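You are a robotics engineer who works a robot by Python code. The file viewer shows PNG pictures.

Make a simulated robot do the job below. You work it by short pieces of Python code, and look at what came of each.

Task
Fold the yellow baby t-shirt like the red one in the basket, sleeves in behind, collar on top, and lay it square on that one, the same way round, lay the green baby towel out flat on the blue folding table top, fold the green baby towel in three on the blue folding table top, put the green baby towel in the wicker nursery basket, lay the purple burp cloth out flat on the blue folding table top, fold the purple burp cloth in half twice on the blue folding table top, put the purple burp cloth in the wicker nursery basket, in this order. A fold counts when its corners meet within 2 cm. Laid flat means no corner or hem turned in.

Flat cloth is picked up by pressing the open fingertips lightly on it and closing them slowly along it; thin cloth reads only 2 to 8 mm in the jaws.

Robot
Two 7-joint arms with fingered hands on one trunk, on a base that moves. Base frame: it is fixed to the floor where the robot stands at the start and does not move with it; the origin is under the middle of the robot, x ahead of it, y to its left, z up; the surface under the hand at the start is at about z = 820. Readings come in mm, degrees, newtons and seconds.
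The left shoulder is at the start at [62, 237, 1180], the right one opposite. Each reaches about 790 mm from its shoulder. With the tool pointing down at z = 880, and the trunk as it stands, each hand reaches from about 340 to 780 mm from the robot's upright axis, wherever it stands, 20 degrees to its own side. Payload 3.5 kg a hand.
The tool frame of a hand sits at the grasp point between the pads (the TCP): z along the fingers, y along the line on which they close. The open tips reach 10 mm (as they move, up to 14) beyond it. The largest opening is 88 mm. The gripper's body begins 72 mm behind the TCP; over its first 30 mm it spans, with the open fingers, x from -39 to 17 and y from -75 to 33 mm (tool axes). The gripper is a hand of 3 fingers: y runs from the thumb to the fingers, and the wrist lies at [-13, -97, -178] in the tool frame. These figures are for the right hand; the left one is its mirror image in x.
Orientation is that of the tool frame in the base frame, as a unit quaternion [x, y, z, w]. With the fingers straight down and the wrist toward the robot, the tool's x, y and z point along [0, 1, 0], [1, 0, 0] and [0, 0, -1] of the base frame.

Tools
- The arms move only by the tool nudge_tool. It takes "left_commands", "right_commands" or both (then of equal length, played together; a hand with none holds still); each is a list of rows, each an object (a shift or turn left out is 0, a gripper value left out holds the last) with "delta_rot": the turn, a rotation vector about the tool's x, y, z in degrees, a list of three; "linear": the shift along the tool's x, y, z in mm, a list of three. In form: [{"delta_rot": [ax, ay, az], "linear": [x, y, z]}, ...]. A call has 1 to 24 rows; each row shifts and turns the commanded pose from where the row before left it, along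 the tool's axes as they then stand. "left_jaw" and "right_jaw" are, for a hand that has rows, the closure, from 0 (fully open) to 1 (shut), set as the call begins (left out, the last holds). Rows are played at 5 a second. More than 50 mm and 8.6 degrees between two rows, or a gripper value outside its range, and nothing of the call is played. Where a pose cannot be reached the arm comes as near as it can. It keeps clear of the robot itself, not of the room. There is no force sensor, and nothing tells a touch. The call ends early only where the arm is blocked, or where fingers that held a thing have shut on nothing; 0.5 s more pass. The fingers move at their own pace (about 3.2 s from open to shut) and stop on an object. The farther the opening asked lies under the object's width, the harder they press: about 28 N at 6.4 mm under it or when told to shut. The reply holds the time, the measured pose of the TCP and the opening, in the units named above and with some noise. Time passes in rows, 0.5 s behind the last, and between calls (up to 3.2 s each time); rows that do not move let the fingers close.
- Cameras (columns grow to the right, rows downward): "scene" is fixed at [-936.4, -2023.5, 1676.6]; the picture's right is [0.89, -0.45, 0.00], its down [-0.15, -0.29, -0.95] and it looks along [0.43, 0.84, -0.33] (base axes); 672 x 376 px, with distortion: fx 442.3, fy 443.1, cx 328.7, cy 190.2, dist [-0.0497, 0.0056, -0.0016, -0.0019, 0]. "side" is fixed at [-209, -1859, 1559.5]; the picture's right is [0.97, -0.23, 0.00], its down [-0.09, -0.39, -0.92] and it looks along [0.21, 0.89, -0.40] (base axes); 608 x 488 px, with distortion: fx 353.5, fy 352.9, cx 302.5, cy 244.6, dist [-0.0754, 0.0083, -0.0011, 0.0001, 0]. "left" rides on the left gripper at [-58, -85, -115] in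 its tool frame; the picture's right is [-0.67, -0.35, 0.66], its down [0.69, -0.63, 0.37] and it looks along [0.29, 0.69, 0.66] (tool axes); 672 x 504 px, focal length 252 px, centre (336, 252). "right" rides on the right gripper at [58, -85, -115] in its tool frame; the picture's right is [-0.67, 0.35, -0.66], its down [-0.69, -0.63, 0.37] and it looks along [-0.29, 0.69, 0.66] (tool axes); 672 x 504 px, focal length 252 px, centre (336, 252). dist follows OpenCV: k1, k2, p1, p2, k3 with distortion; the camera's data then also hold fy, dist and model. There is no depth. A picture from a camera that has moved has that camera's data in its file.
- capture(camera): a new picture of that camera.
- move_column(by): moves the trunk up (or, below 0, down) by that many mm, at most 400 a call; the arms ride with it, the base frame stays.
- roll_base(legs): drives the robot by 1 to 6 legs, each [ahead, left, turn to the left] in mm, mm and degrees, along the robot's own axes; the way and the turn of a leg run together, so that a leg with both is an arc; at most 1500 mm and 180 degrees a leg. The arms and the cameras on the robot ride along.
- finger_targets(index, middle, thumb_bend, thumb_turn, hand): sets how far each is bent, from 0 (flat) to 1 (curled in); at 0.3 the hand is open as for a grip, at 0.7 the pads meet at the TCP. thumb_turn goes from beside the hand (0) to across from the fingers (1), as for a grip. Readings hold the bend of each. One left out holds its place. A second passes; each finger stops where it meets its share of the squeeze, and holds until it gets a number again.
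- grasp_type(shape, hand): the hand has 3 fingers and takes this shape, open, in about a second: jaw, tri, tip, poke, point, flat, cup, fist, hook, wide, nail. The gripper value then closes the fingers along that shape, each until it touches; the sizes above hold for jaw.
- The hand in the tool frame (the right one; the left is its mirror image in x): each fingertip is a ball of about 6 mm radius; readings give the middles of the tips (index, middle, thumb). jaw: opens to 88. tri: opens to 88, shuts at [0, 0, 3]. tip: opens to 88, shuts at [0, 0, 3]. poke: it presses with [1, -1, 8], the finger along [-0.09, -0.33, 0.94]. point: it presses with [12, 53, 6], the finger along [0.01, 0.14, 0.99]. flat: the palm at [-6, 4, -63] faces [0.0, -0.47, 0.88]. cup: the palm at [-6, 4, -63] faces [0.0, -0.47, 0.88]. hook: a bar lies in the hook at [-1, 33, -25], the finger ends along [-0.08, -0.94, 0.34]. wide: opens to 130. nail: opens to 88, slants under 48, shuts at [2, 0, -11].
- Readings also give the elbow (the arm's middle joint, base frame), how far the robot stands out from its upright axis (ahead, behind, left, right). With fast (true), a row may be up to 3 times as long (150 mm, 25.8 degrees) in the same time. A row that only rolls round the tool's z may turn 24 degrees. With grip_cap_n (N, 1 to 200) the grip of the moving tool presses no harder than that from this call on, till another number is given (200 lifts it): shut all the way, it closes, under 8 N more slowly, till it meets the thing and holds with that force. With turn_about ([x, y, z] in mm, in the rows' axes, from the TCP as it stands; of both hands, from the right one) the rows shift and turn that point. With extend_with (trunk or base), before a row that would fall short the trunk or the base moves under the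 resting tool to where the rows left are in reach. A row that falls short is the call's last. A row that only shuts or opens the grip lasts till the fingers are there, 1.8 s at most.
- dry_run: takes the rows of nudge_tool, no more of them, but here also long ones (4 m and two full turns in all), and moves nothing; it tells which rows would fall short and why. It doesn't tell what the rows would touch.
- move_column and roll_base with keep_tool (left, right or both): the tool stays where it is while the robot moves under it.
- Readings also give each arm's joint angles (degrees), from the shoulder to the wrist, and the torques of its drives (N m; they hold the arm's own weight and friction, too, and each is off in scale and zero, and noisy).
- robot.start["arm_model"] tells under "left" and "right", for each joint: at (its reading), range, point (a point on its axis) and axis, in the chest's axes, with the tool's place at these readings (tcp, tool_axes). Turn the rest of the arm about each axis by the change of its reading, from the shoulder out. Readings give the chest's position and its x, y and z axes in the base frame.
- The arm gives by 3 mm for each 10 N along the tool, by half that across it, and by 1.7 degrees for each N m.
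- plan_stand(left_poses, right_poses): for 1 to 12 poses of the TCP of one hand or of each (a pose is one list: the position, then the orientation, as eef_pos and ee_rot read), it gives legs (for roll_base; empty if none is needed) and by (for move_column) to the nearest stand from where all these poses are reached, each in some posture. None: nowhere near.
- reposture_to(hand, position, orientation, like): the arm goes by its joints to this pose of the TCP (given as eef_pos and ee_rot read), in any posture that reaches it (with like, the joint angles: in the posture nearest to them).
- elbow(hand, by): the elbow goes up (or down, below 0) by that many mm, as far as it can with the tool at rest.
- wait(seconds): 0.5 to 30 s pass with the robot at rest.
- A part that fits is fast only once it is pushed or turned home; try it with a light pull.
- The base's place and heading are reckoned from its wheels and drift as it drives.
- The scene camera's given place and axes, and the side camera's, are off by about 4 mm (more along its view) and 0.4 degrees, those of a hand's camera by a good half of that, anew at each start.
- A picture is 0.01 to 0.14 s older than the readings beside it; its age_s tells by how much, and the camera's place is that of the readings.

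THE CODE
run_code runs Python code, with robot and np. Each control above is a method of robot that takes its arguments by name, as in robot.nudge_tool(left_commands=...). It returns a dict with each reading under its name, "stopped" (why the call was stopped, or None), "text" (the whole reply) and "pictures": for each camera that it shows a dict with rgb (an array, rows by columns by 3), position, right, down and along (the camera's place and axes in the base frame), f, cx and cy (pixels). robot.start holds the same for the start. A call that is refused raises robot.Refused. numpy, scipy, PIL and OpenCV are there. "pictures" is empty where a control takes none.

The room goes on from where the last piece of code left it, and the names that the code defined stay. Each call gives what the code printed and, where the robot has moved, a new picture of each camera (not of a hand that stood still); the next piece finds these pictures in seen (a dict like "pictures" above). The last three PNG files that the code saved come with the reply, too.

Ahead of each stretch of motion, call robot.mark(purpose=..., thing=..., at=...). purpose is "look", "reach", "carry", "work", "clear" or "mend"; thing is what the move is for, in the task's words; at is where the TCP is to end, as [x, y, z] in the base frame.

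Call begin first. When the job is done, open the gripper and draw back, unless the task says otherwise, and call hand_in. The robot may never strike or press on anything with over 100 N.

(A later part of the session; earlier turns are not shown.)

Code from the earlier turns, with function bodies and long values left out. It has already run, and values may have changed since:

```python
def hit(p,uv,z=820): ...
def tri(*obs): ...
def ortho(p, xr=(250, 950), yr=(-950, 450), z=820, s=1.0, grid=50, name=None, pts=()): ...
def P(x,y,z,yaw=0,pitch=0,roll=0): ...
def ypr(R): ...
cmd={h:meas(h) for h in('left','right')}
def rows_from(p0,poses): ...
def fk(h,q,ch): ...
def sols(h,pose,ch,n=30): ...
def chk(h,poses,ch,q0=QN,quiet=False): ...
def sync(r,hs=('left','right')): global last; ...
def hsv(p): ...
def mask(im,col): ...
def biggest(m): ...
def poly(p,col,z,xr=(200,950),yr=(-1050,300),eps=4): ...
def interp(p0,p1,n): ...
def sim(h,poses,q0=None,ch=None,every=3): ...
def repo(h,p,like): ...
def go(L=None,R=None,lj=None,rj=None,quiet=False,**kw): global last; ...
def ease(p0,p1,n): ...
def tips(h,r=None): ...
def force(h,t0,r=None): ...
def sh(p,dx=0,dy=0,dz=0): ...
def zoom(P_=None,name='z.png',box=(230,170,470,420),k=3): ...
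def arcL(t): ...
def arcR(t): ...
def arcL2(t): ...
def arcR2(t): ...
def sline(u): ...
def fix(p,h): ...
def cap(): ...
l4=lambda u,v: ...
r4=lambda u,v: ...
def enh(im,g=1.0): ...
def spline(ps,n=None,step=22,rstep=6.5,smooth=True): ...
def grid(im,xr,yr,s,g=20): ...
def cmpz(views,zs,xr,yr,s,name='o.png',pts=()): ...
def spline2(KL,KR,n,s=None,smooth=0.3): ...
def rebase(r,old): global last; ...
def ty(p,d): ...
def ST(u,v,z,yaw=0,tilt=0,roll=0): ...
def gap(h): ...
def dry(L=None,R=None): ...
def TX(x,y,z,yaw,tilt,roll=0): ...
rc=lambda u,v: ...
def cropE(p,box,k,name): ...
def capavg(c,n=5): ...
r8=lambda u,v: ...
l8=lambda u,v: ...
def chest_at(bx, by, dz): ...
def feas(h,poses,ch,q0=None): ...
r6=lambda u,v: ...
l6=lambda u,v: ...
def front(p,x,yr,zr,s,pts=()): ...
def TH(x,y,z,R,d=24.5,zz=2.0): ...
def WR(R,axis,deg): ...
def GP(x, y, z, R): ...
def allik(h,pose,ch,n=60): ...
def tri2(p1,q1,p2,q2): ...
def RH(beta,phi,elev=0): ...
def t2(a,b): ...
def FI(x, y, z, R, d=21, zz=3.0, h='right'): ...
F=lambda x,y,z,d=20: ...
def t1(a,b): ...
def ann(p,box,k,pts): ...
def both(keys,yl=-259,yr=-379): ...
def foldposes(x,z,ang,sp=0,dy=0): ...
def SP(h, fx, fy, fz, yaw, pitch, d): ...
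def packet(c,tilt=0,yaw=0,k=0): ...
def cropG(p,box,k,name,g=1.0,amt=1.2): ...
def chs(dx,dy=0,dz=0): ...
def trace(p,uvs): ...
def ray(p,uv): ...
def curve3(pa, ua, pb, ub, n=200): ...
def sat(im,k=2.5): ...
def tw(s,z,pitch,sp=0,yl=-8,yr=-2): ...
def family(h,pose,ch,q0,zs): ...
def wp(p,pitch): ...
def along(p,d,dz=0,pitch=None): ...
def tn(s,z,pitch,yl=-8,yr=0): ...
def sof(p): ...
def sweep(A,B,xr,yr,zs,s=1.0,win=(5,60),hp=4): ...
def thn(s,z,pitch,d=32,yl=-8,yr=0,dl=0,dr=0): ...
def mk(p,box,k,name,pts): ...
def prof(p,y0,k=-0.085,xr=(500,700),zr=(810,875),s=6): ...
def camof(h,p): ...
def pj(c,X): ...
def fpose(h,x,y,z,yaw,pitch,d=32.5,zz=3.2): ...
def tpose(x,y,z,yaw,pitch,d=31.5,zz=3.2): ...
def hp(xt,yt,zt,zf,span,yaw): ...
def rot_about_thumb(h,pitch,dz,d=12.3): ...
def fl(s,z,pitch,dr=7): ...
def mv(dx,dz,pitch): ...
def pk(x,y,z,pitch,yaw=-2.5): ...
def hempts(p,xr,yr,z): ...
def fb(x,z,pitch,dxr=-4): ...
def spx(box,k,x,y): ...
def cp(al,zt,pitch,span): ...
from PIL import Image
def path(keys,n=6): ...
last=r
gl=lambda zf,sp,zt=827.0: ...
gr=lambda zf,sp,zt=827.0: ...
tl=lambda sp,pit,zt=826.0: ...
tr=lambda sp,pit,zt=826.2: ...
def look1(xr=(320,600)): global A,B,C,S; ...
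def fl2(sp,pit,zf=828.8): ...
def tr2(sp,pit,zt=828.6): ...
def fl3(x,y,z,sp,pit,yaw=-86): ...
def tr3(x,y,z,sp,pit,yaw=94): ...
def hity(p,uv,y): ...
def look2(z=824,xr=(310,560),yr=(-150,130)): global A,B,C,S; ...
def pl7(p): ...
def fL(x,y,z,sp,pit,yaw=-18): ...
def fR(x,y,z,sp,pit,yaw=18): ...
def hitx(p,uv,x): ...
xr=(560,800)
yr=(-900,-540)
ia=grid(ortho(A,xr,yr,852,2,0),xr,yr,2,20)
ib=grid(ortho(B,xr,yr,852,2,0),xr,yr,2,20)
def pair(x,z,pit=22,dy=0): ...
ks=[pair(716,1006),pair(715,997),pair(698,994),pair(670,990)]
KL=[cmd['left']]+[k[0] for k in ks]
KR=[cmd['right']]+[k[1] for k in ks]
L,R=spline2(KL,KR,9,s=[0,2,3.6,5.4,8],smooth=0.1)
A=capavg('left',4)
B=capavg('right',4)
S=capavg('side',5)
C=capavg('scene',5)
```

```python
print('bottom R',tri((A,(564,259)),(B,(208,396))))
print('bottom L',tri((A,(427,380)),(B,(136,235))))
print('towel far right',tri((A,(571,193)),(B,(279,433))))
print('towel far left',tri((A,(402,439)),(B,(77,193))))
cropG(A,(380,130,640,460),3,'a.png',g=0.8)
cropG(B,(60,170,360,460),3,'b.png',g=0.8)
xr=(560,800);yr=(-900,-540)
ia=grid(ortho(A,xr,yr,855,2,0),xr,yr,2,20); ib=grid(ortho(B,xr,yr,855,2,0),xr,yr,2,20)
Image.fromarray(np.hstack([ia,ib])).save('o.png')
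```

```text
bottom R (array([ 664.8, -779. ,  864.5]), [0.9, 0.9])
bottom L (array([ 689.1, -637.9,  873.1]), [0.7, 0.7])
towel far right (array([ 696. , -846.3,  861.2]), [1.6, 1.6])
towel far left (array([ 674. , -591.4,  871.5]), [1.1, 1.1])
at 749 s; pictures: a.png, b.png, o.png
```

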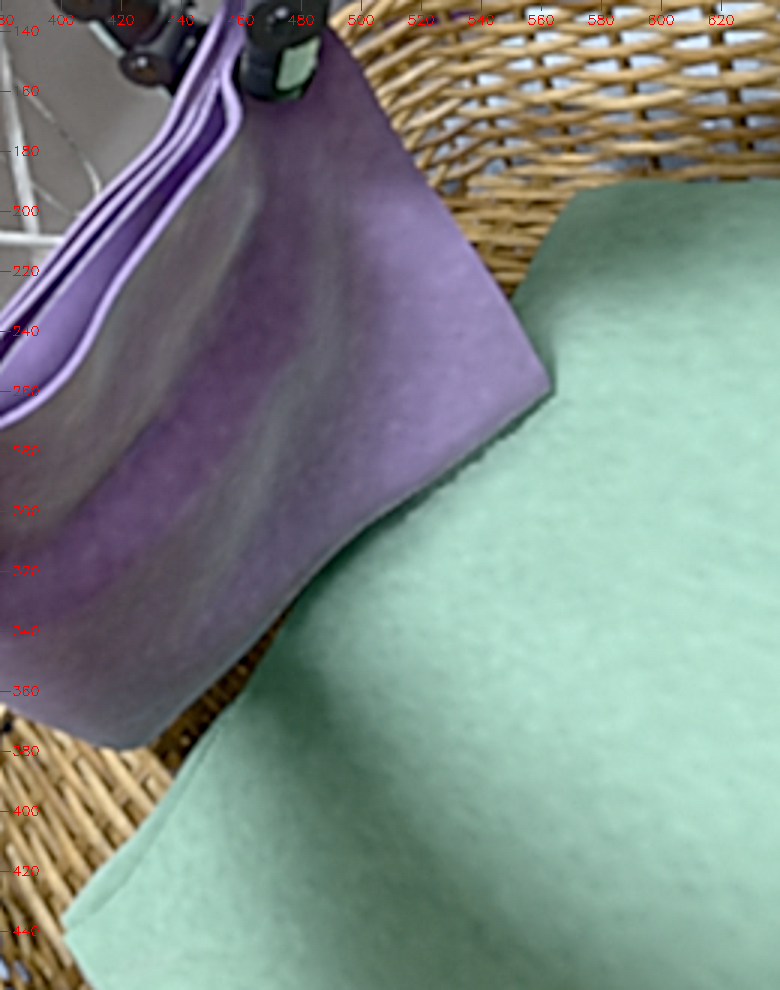

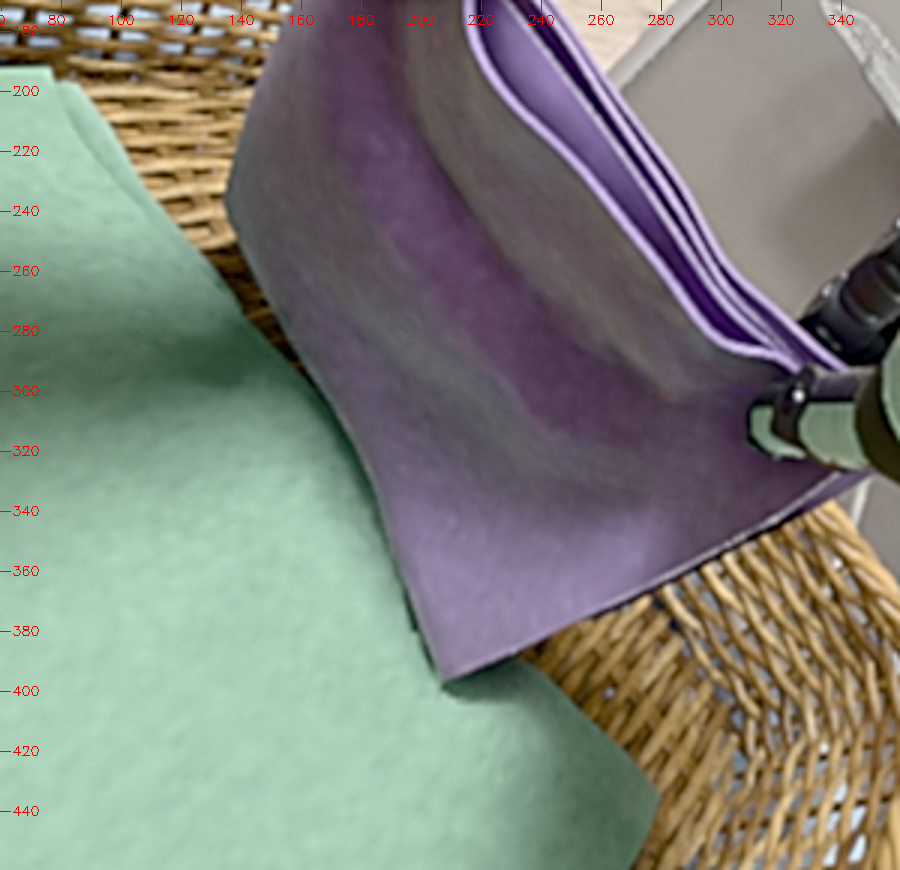

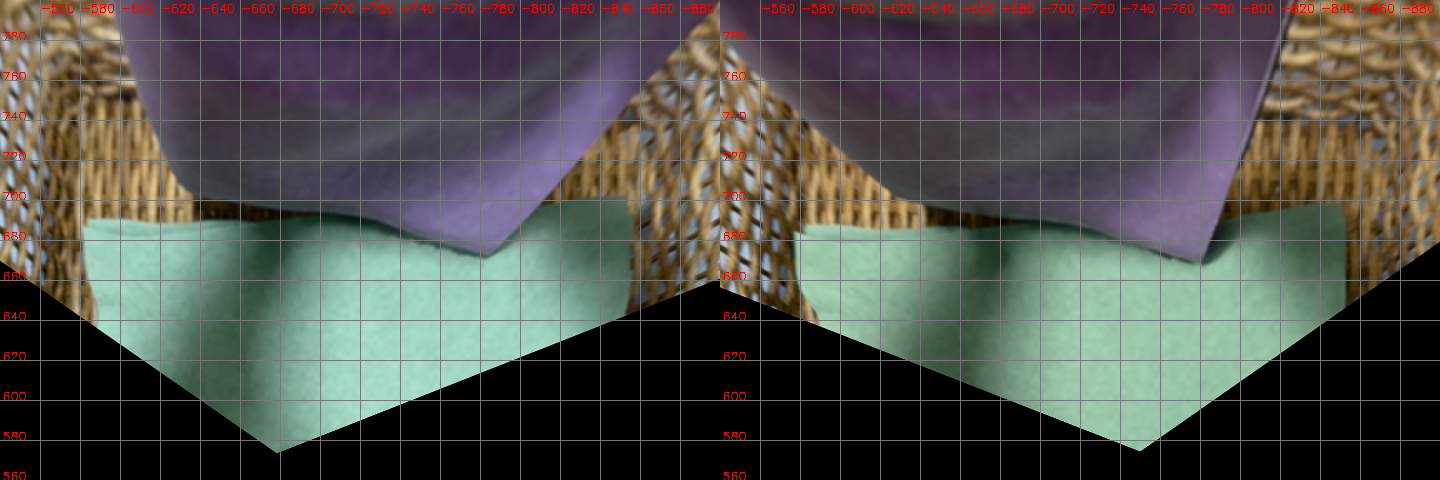

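```python
ks=[pair(676,1012),pair(705,1020),pair(733,1014),pair(736,1000),pair(733,989)]
KL=[cmd['left']]+[k[0] for k in ks];KR=[cmd['right']]+[k[1] for k in ks]
L,R=spline2(KL,KR,11,s=[0,2,4,6.2,8,9.6],smooth=0.2)
for p in L: print(p[0].round(0))
res=robot.dry_run(left_commands=rows_from(cmd['left'],L),right_commands=rows_from(cmd['right'],R))
print(res['text'][:500])
if 'every row is in reach' in res['text']:
    robot.mark(purpose="mend",thing="purple burp cloth: free the curled corner",at=[733,-717,989])
    r=go(L,R)
    print(gap('left'),gap('right'))
    A=capavg('left',4);B=capavg('right',4);S=capavg('side',5);C=capavg('scene',5)
    Image.fromarray(np.hstack([A['rgb'],B['rgb']])).save('ab.png')
    cropG(S,(390,200,500,300),9,'s.png')
    cropG(C,(460,170,570,260),9,'c.png')
```

```text
[ 670. -662. 1000.]
[ 673. -662. 1009.]
[ 679. -662. 1015.]
[ 694. -662. 1019.]
[ 709. -662. 1020.]
[ 724. -662. 1018.]
[ 732. -662. 1014.]
[ 734. -662. 1007.]
[ 735. -662. 1000.]
[ 734. -662.  994.]
[ 732. -662.  989.]
every row is in reach
left fingertips at the last pose, as now bent (base frame): [[736.0, -666.0, 988.0], [739.0, -654.0, 987.0], [725.0, -658.0, 983.0]]
right fingertips at the last pose, as now bent (base frame): [[741.0, -767.0, 989.0], [744.0, -777.0, 988.0], [729.0, -774.0, 984.0]]
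t 752.2 stopped None base [4.9, -737.9, -0.2] chest [7.1, -737.4, 1178.9]
  left [ 731.9 -659.5  990. ] [-18.1  22.   -0.3] err [-0.1  2.5  1. ] w 0.0 q [ 70.  27. -41.  62.  49. -52.  41.] elb [342.0, -445.0, 1086.0]
  right [ 733.9 -770.6  989.4] [18.3 22.1 -0.4] err [-0.1  2.4  0.4] w 0.0 q [ 79.  25. -58.  56.  50. -47.  52.] elb [355.0, -1004.0, 1121.0]
13.2 14.3
at 752 s; pictures: scene, right, left, side, ab.png, s.png, c.png
```

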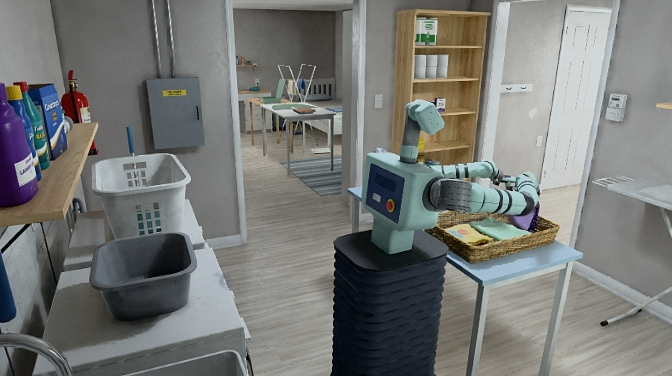

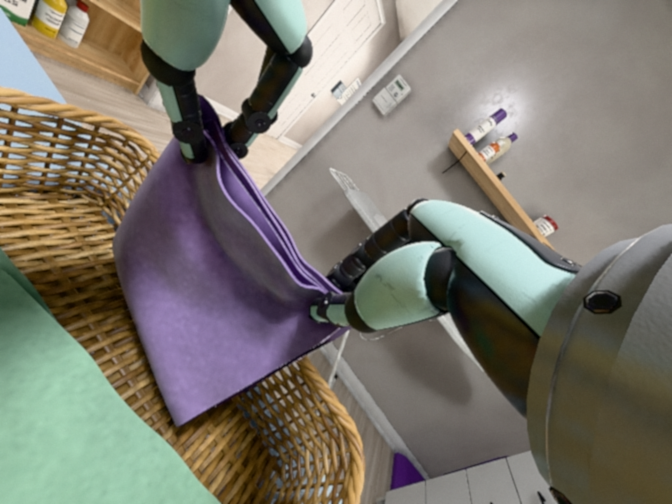

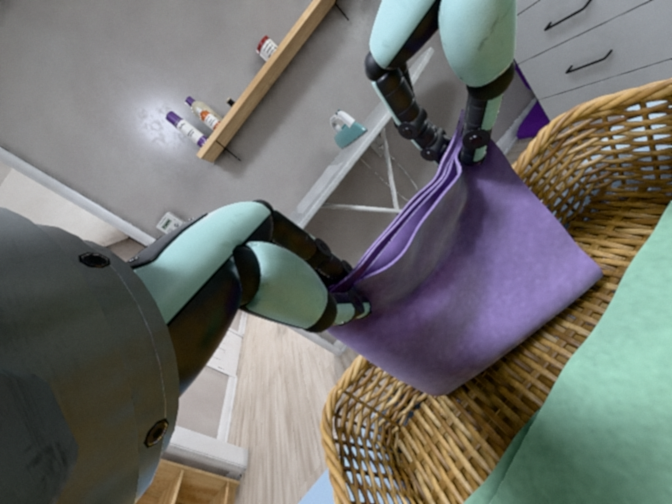

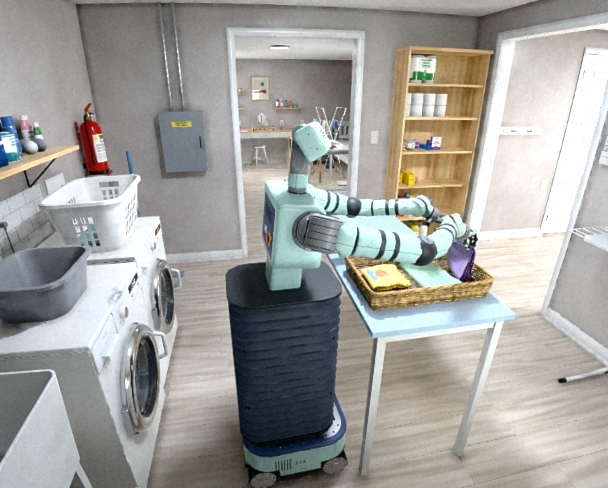

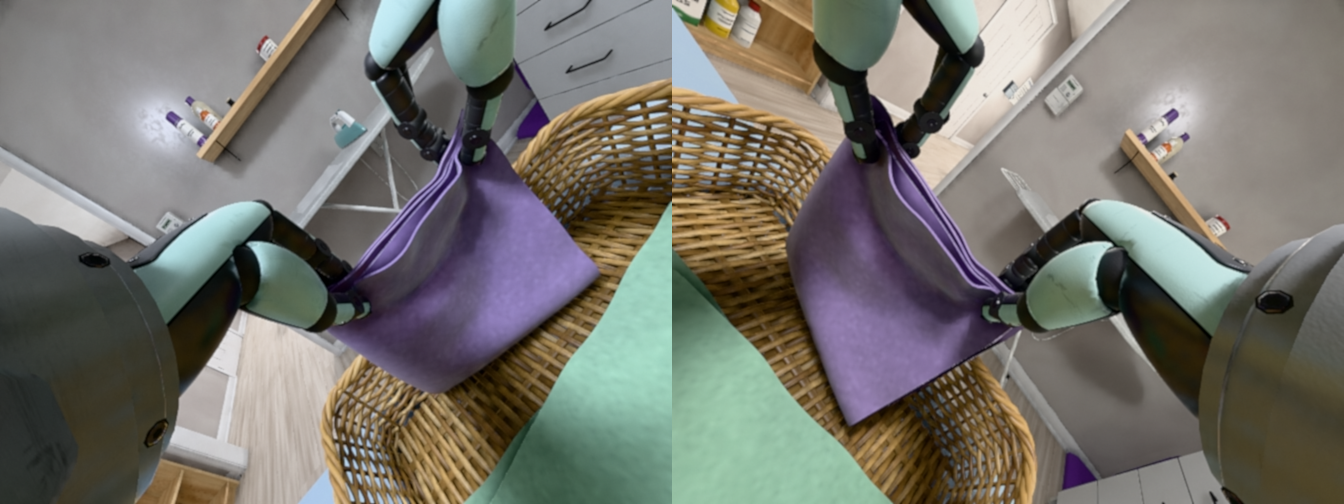

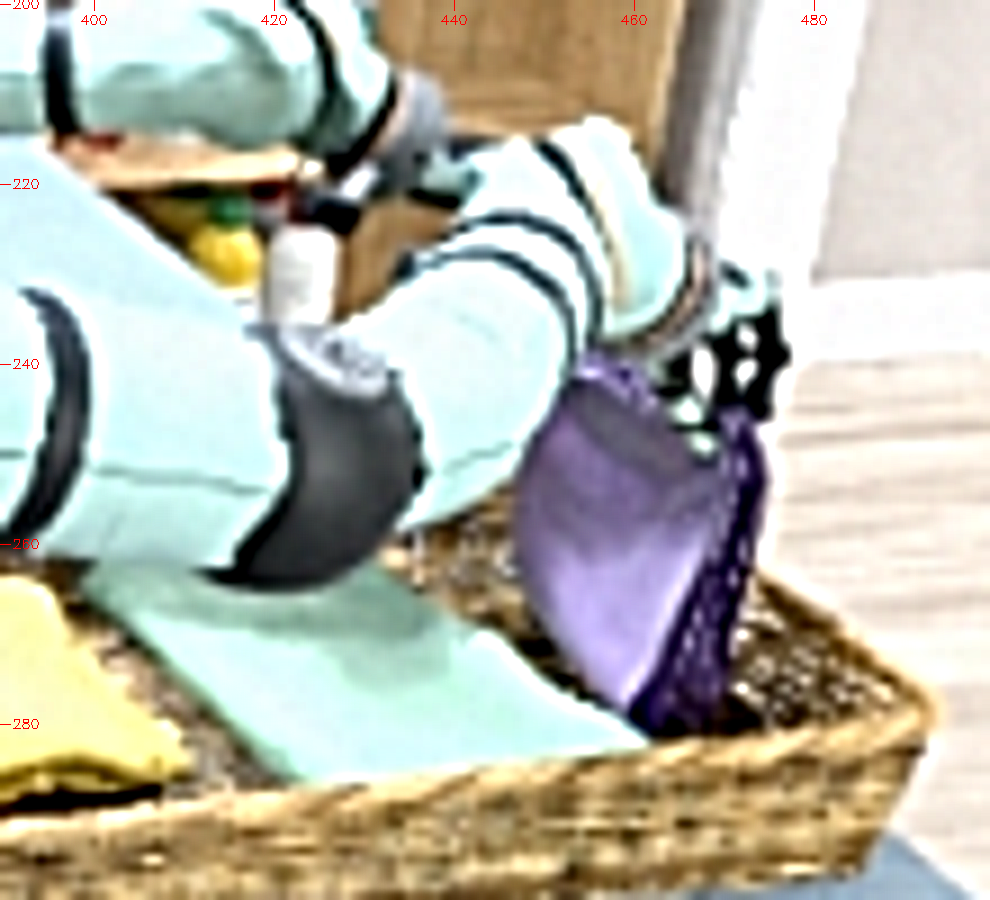

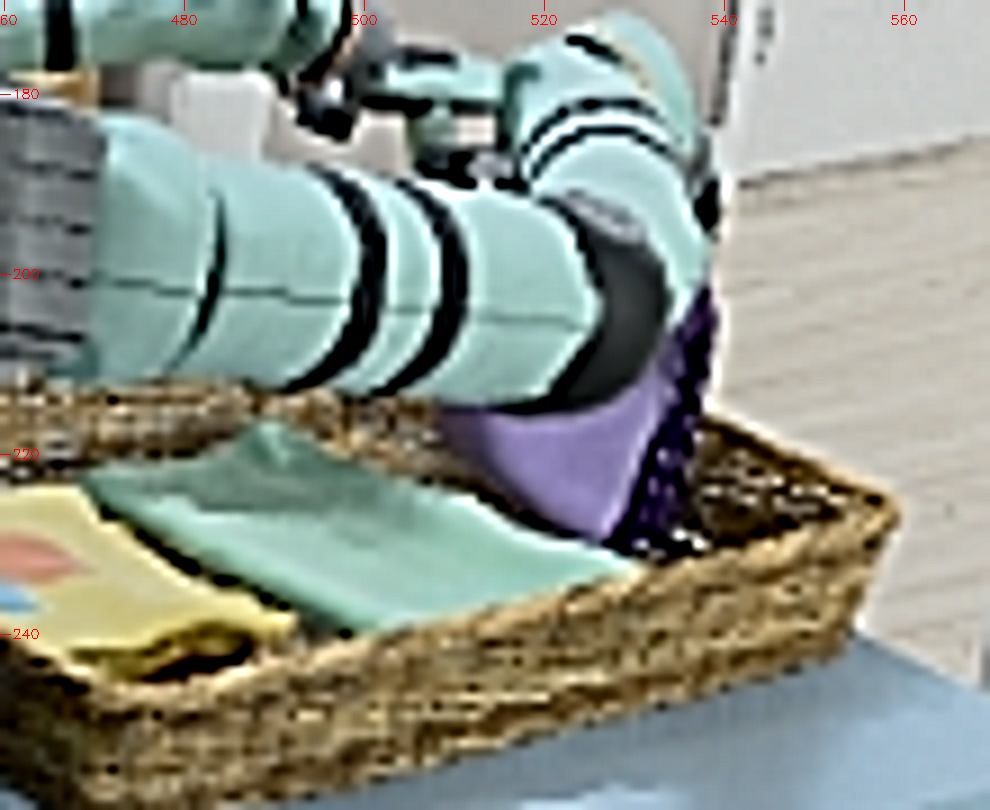

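```python
print('bottom R',tri((A,(600,272)),(B,(179,426))))
robot.mark(purpose="carry",thing="purple burp cloth onto the towel in the wicker nursery basket",at=[570,-717,884])
ks=[pair(705,987),pair(675,983),pair(648,972)]
KL=[cmd['left']]+[k[0] for k in ks];KR=[cmd['right']]+[k[1] for k in ks]
L,R=spline2(KL,KR,9,smooth=0.2)
r=go(L,R)
print(gap('left'),gap('right'))
A=capavg('left',4);B=capavg('right',4);S=capavg('side',5);C=capavg('scene',5)
Image.fromarray(np.hstack([A['rgb'],B['rgb']])).save('ab.png')
cropG(S,(390,200,500,300),9,'s.png')
cropG(C,(460,170,570,260),9,'c.png')
```

```text
bottom R (array([ 709. , -781.3,  853. ]), [2.2, 2.2])
t 754.7 stopped None base [4.9, -737.9, -0.2] chest [6.8, -737.4, 1178.3]
  left [ 646.9 -660.   973. ] [-17.9  22.1  -0.2] err [-0.1  2.   1. ] w 0.0 q [ 58.  34. -41.  90.  42. -66.  58.] elb [307.0, -394.0, 1042.0]
  right [ 649.2 -771.1  972.9] [18.3 22.1 -0.4] err [0.2 1.9 0.9] w 0.0 q [ 69.  34. -57.  86.  42. -63.  72.] elb [332.0, -1064.0, 1086.0]
13.2 14.3
at 755 s; pictures: scene, right, left, side, ab.png, s.png, c.png
```

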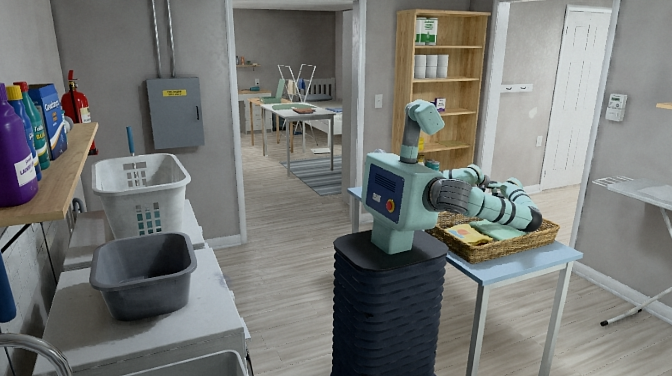

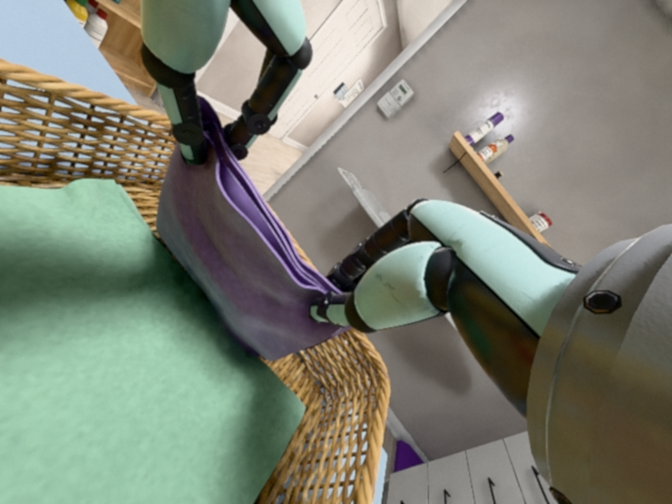

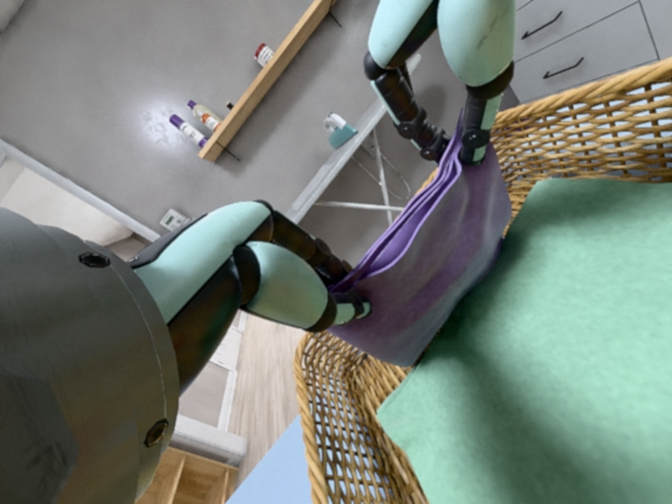

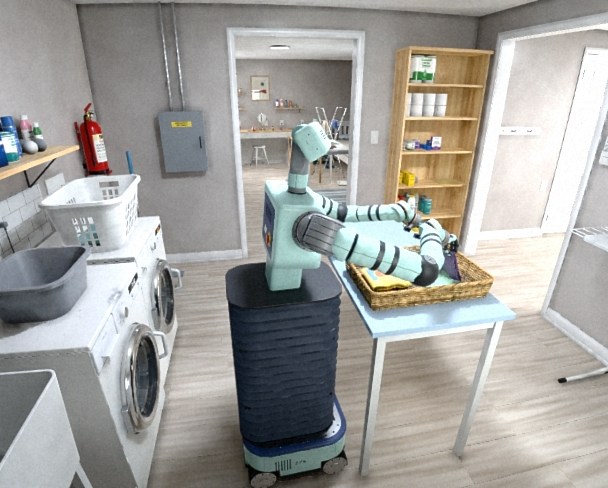

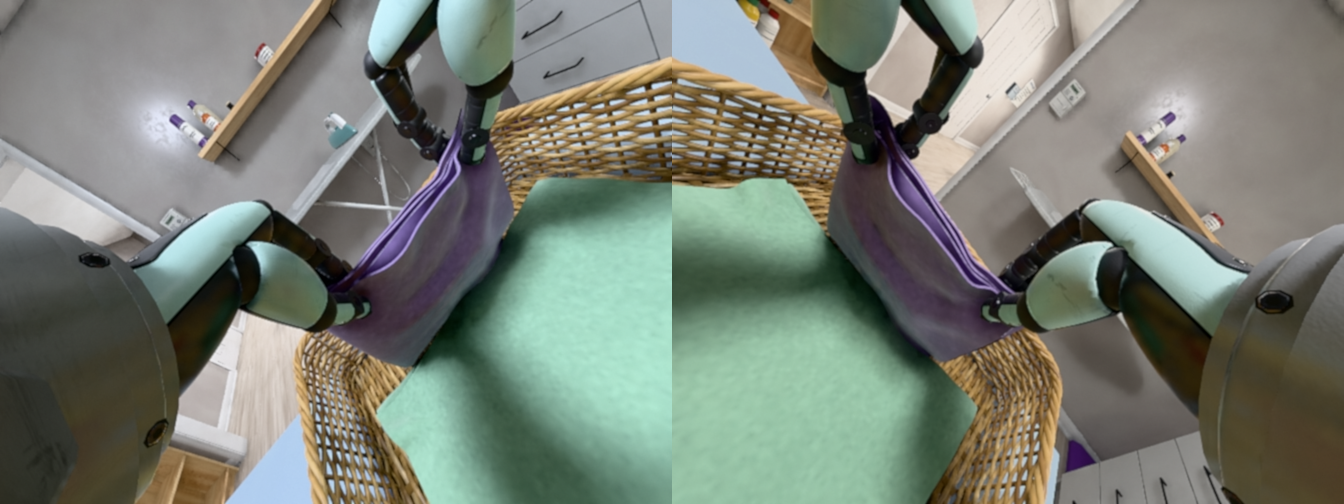

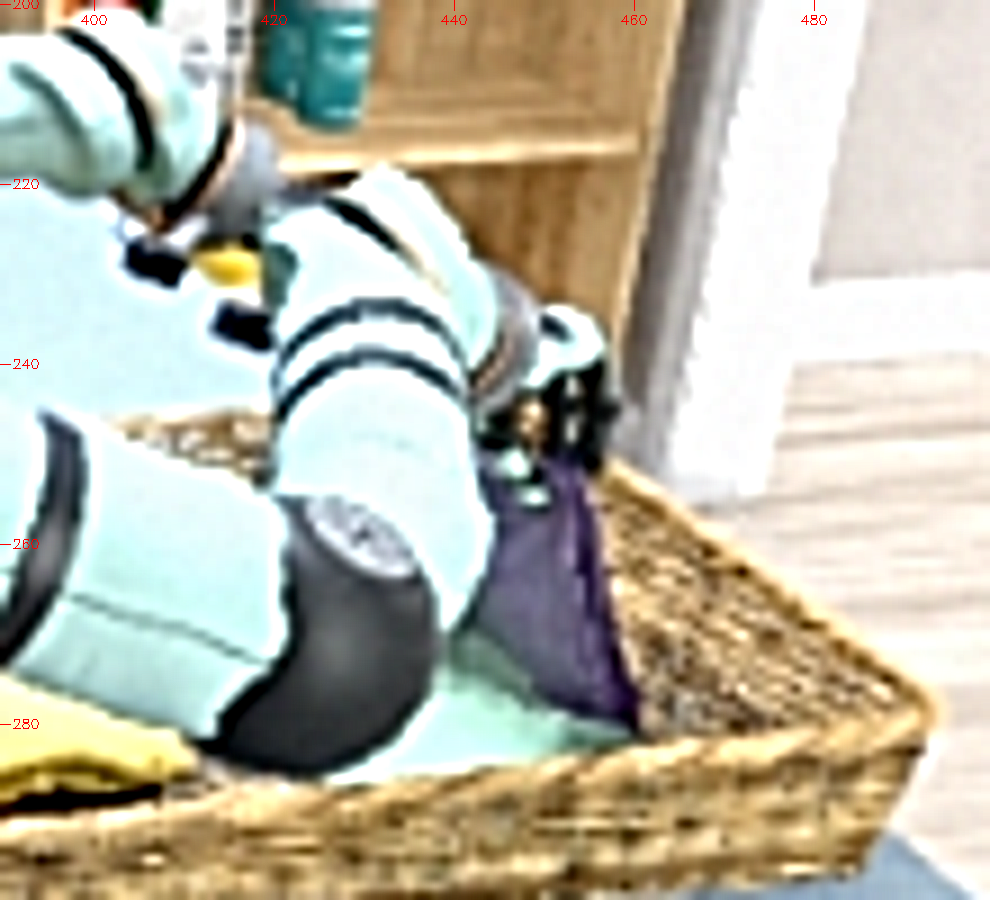

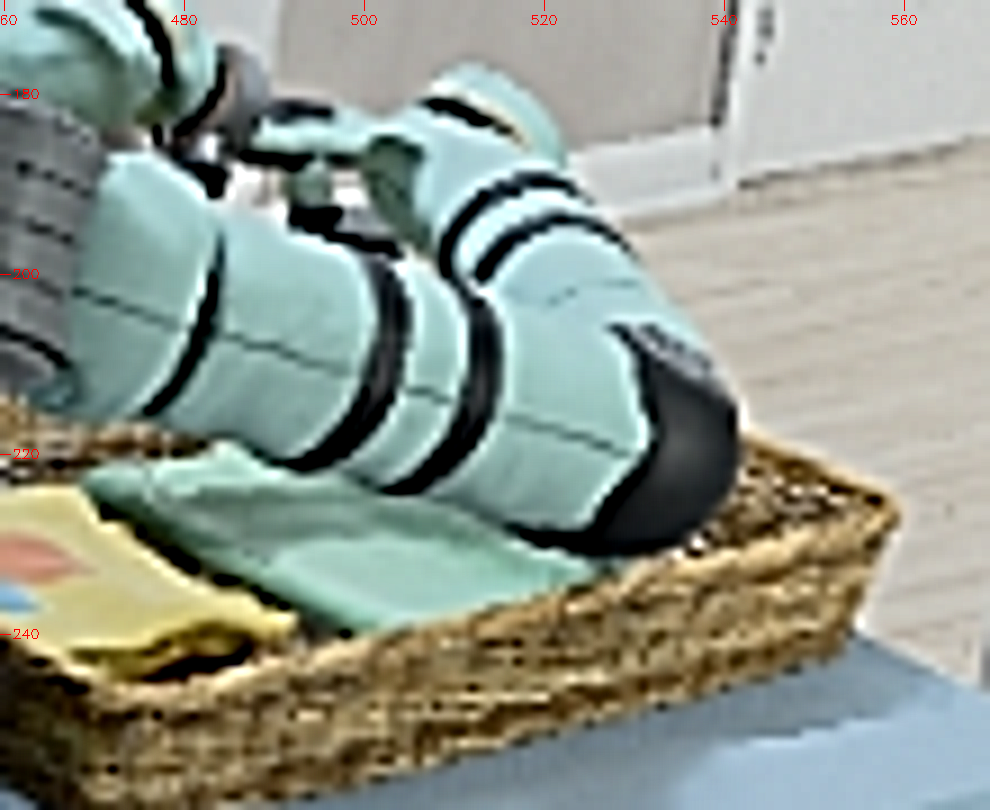

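```python
ks=[pair(620,950),pair(595,922,21),pair(577,895,20)]
KL=[cmd['left']]+[k[0] for k in ks];KR=[cmd['right']]+[k[1] for k in ks]
L,R=spline2(KL,KR,10,smooth=0.25)
r=go(L,R)
print(gap('left'),gap('right'));print(tips('left'),tips('right'))
A=capavg('left',4);B=capavg('right',4);S=capavg('side',5);C=capavg('scene',5)
Image.fromarray(np.hstack([A['rgb'],B['rgb']])).save('ab.png')
cropG(S,(380,210,490,310),9,'s.png')
cropG(C,(450,170,560,260),9,'c.png')
```

```text
t 758.1 stopped None base [4.9, -737.9, -0.2] chest [6.0, -737.5, 1178.5]
  left [ 575.8 -660.4  895.8] [-17.9  20.1  -0.1] err [-0.2  1.6  0.8] w 0.0 q [ 44.  34. -44. 102.  32. -68.  65.] elb [259.0, -376.0, 991.0]
  right [ 578.7 -771.   895.7] [18.2 20.  -0.2] err [0.7 2.  0.7] w 0.0 q [ 57.  34. -59.  98.  31. -68.  80.] elb [299.0, -1083.0, 1033.0]
13.2 14.3
[[ 579.9 -667.5  893.5]
 [ 582.9 -654.9  893.7]
 [ 568.8 -658.5  890. ]] [[ 586.2 -766.5  894.1]
 [ 588.1 -777.1  894.3]
 [ 573.3 -773.4  889.9]]
at 758 s; pictures: scene, right, left, side, ab.png, s.png, c.png
```

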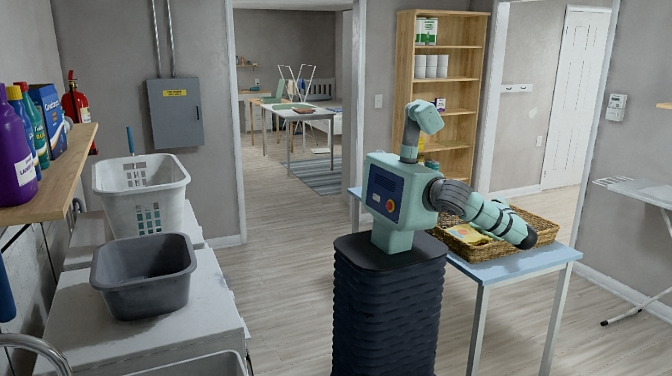

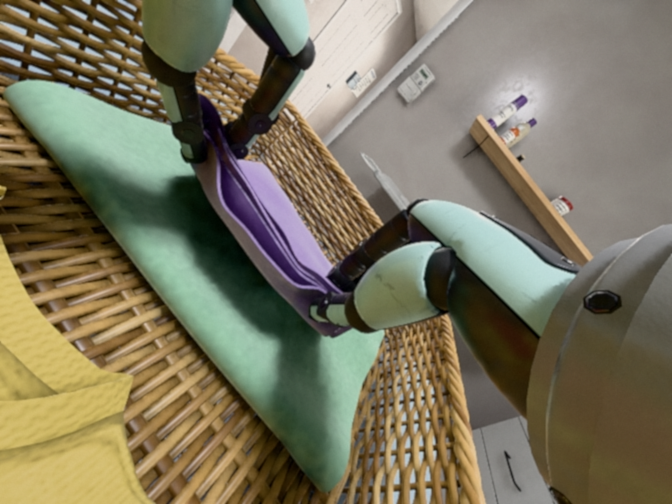

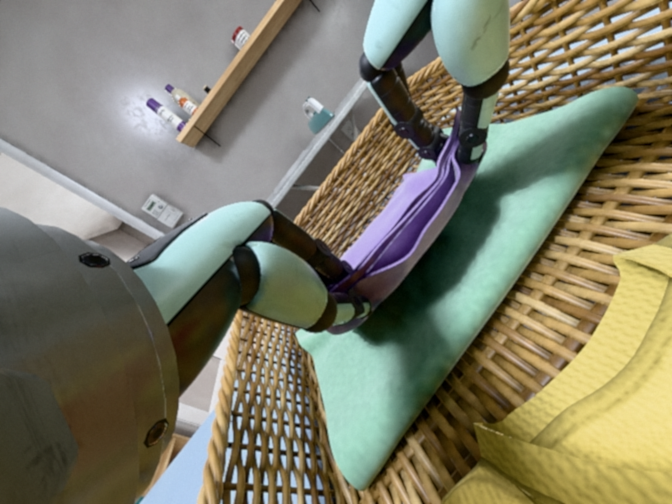

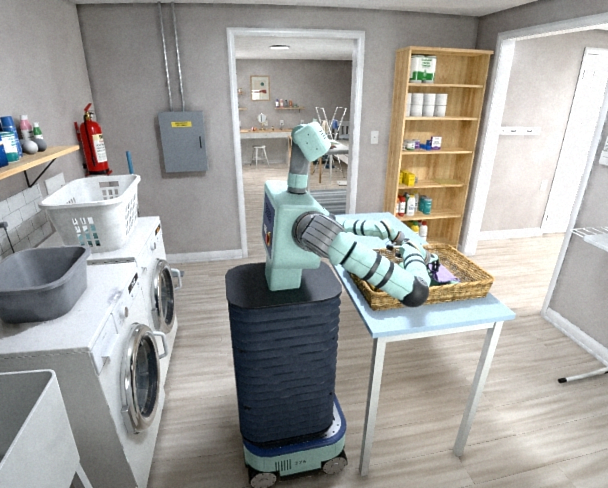

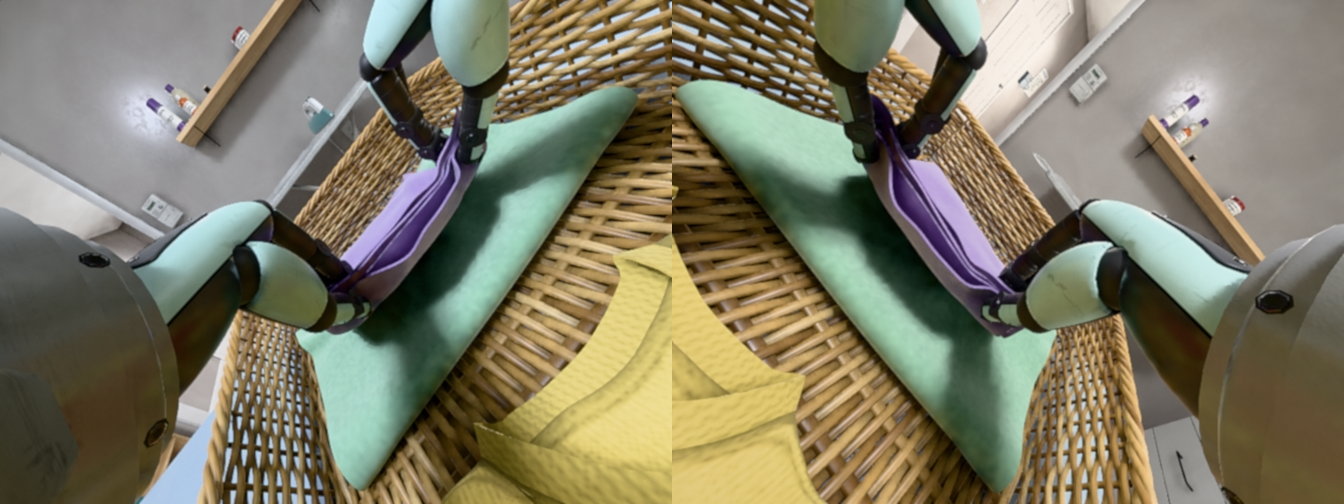

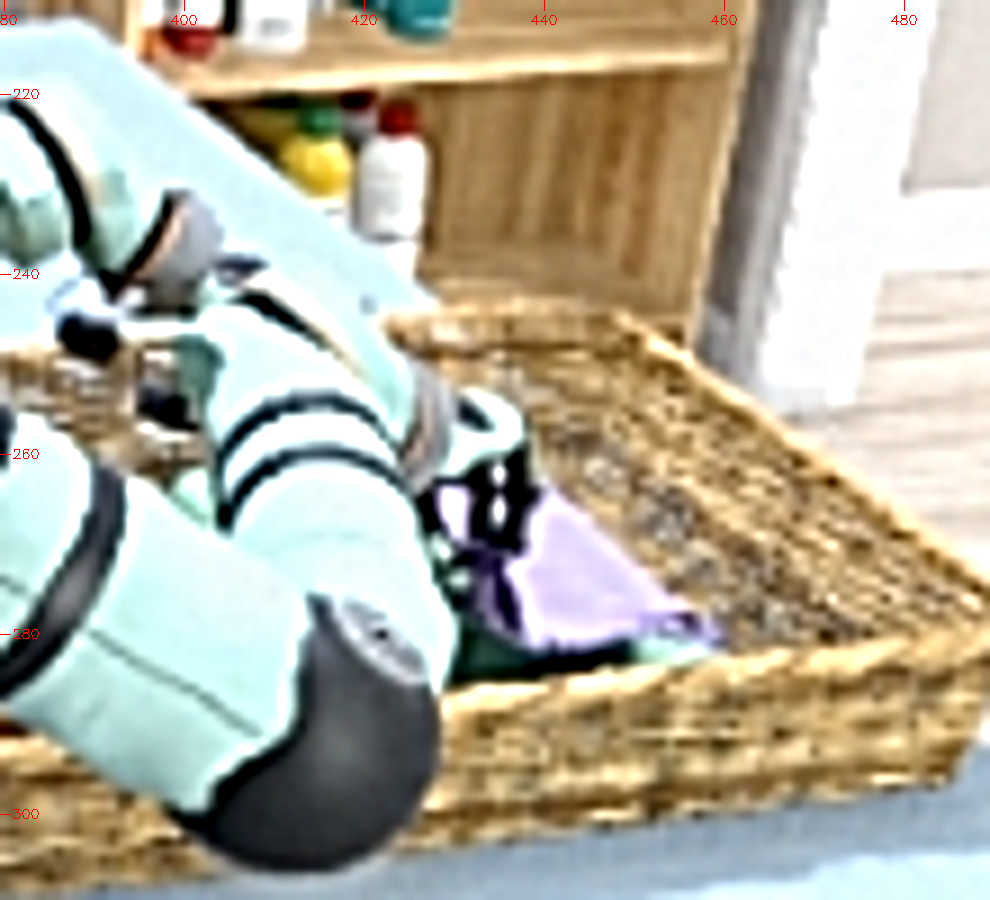

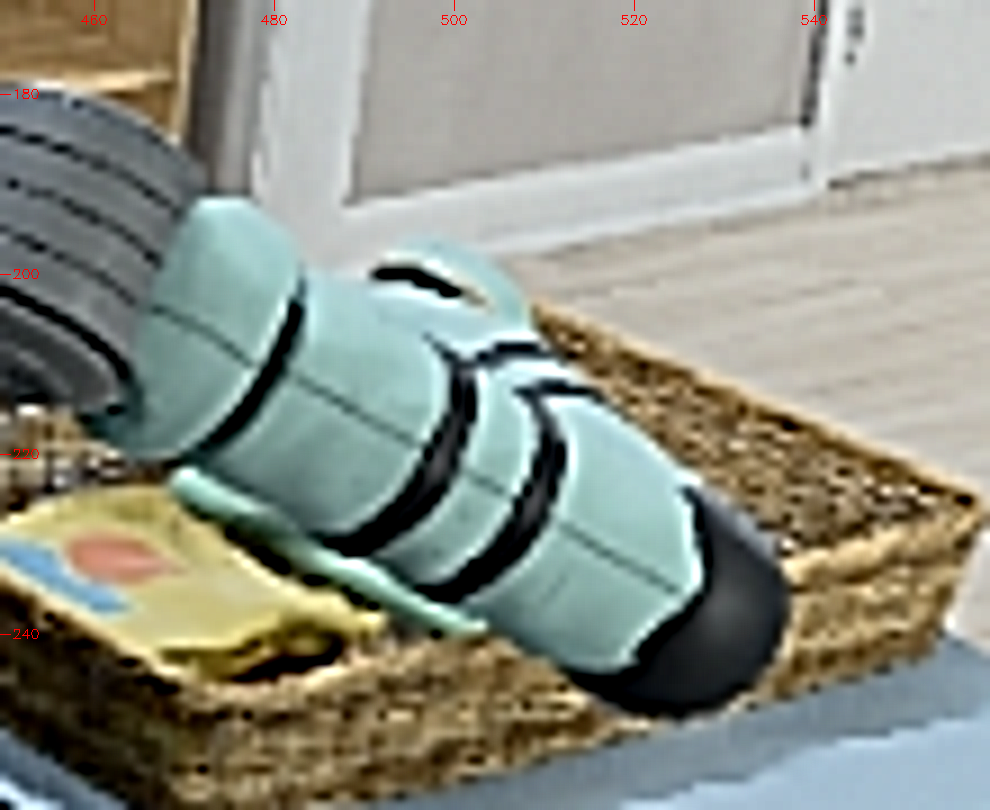

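```python
for z in (860,870): print(z,'S',hit(S,(459.5,280),z),'A',hit(A,(405,174),z),'B',hit(B,(262,163),z))
print(hity(S,(459.5,280),-797),hity(A,(405,174),-797))
print('towel near R',tri((A,(637,95)),(B,(327,491))))
print('towel near L',tri((A,(360,490)),(B,(5,92))))
cropG(A,(280,90,520,360),4,'a.png',g=0.75)
cropG(B,(150,80,390,350),4,'b.png',g=0.75)
```

```text
860 S [ 693.8 -809.7  860. ] A [ 702.2 -792.8  860. ] B [ 705.4 -622.   860. ]
870 S [ 680.9 -824.7  870. ] A [ 679.9 -782.7  870. ] B [ 682.7 -633.5  870. ]
[ 692.2 -797.   856.5] [ 711.6 -797.   855.8]
towel near R (array([ 549.5, -859.6,  838.2]), [1.5, 1.5])
towel near L (array([ 532.9, -585.5,  846. ]), [0.8, 0.8])
at 758 s; pictures: a.png, b.png
```

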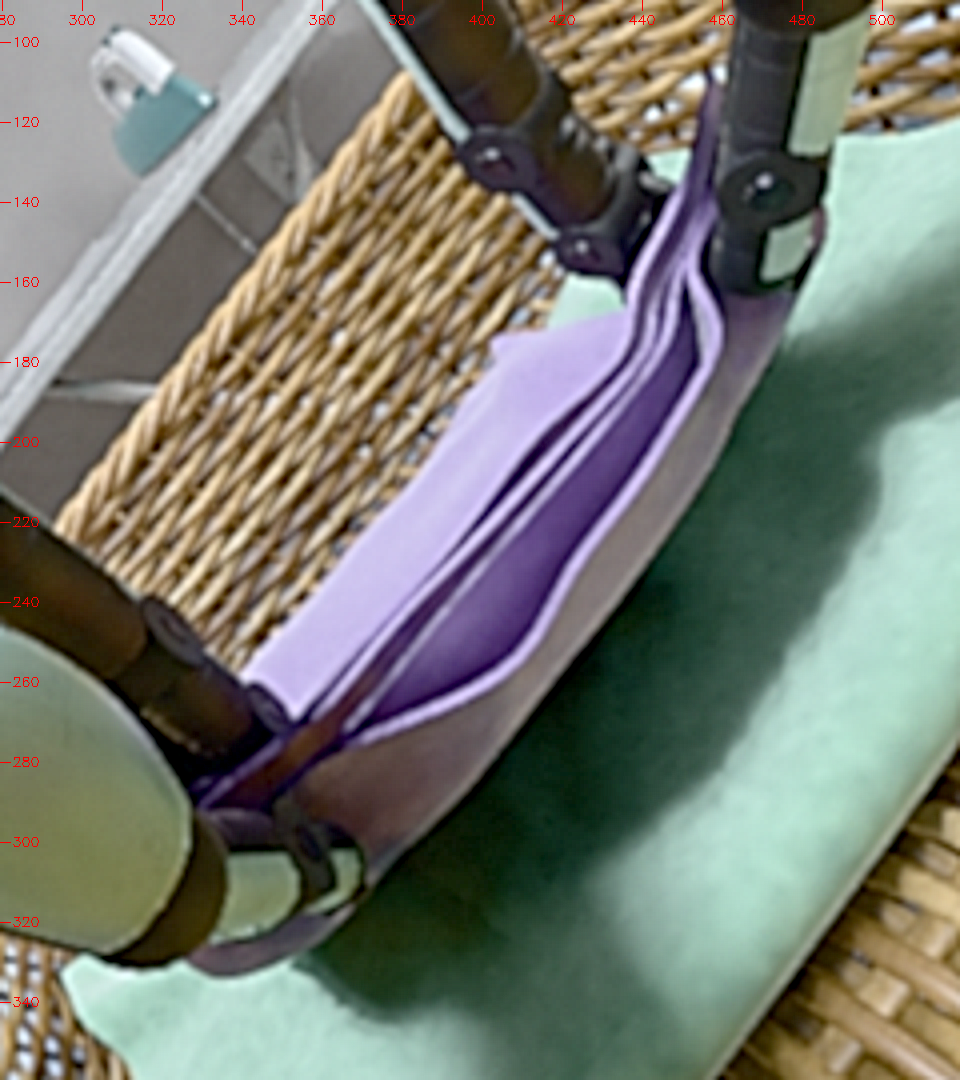

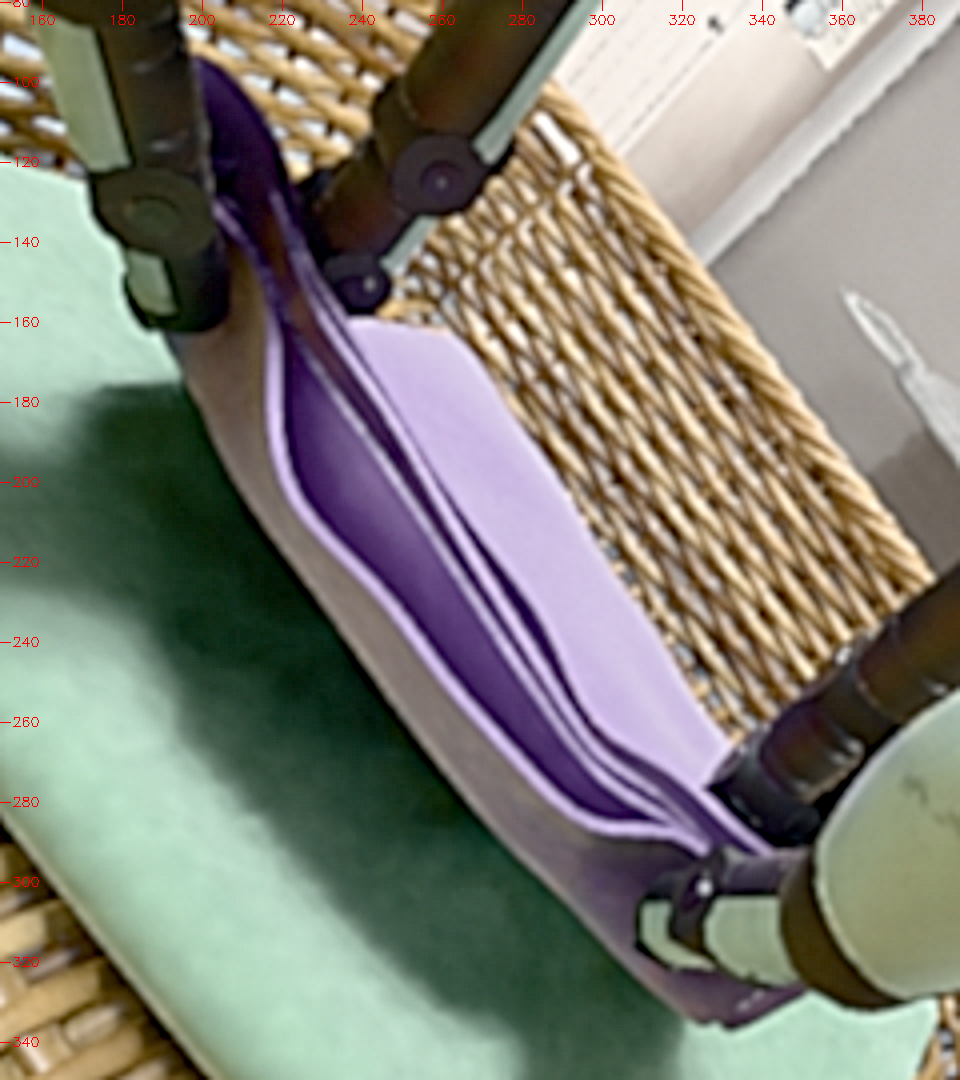

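```python
sync(last)
tl=tips('left')[:2].mean(0); tr_=tips('right')[:2].mean(0); print(tl,tr_)
print('check',fL(*tl,13.2,20)[0],cmd['left'][0],fR(*tr_,14.3,20)[0],cmd['right'][0])
yl,yr_=-661,-772
L1=interp(cmd['left'],fL(570,yl,876,13.2,20),4); R1=interp(cmd['right'],fR(575,yr_,876,14.3,20),4)
L2=[];R2=[]
for i,(dx,z,sp,pit) in enumerate([(0,876,15,19),(-1,876,19,17),(-3,876,24,15),(-6,876,29,12),(-9,876,35,10),(-12,877,40,8),(-14,878,42,7)]):
    L2.append(fL(570+dx,yl,z,sp,pit));R2.append(fR(575+dx,yr_,z,sp,pit))
L3=interp(L2[-1],fL(548,yl,945,42,10),5);R3=interp(R2[-1],fR(553,yr_,945,42,10),5)
for p in L1[-1:]+L2+L3[-1:]: print(p[0].round(0),ypr(p[1]))
dry(L1+L2+L3,R1+R2+R3)
```

```text
[ 581.4 -661.2  893.6] [ 587.1 -771.8  894.2]
check [ 573.9 -660.9  894.1] [ 575.8 -660.4  895.8] [ 579.2 -772.3  894.6] [ 578.7 -771.   895.7]
[ 563. -661.  877.] [-18.  20.  -0.]
[ 562. -660.  876.] [-18.  19.  -0.]
[ 559. -660.  876.] [-18.  17.  -0.]
[ 555. -659.  876.] [-18.  15.   0.]
[ 549. -658.  876.] [-18.  12.   0.]
[ 543. -657.  876.] [-18.  10.   0.]
[ 538. -657.  877.] [-18.   8.   0.]
[ 535. -656.  878.] [-18.   7.  -0.]
[ 527. -656.  944.] [-18.  10.   0.]
every row is in reach
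left fingertips at the last pose, as now bent (base frame): [[531.0, -662.0, 941.0], [534.0, -650.0, 941.0], [519.0, -654.0, 940.0]]
right fingertips at the last pose, as now bent (base frame): [[538.0, -772.0, 942.0], [541.0, -783.0, 941.0], [526.0, -779.0, 940.0]]
at 758 s; pictures: scene, side
```

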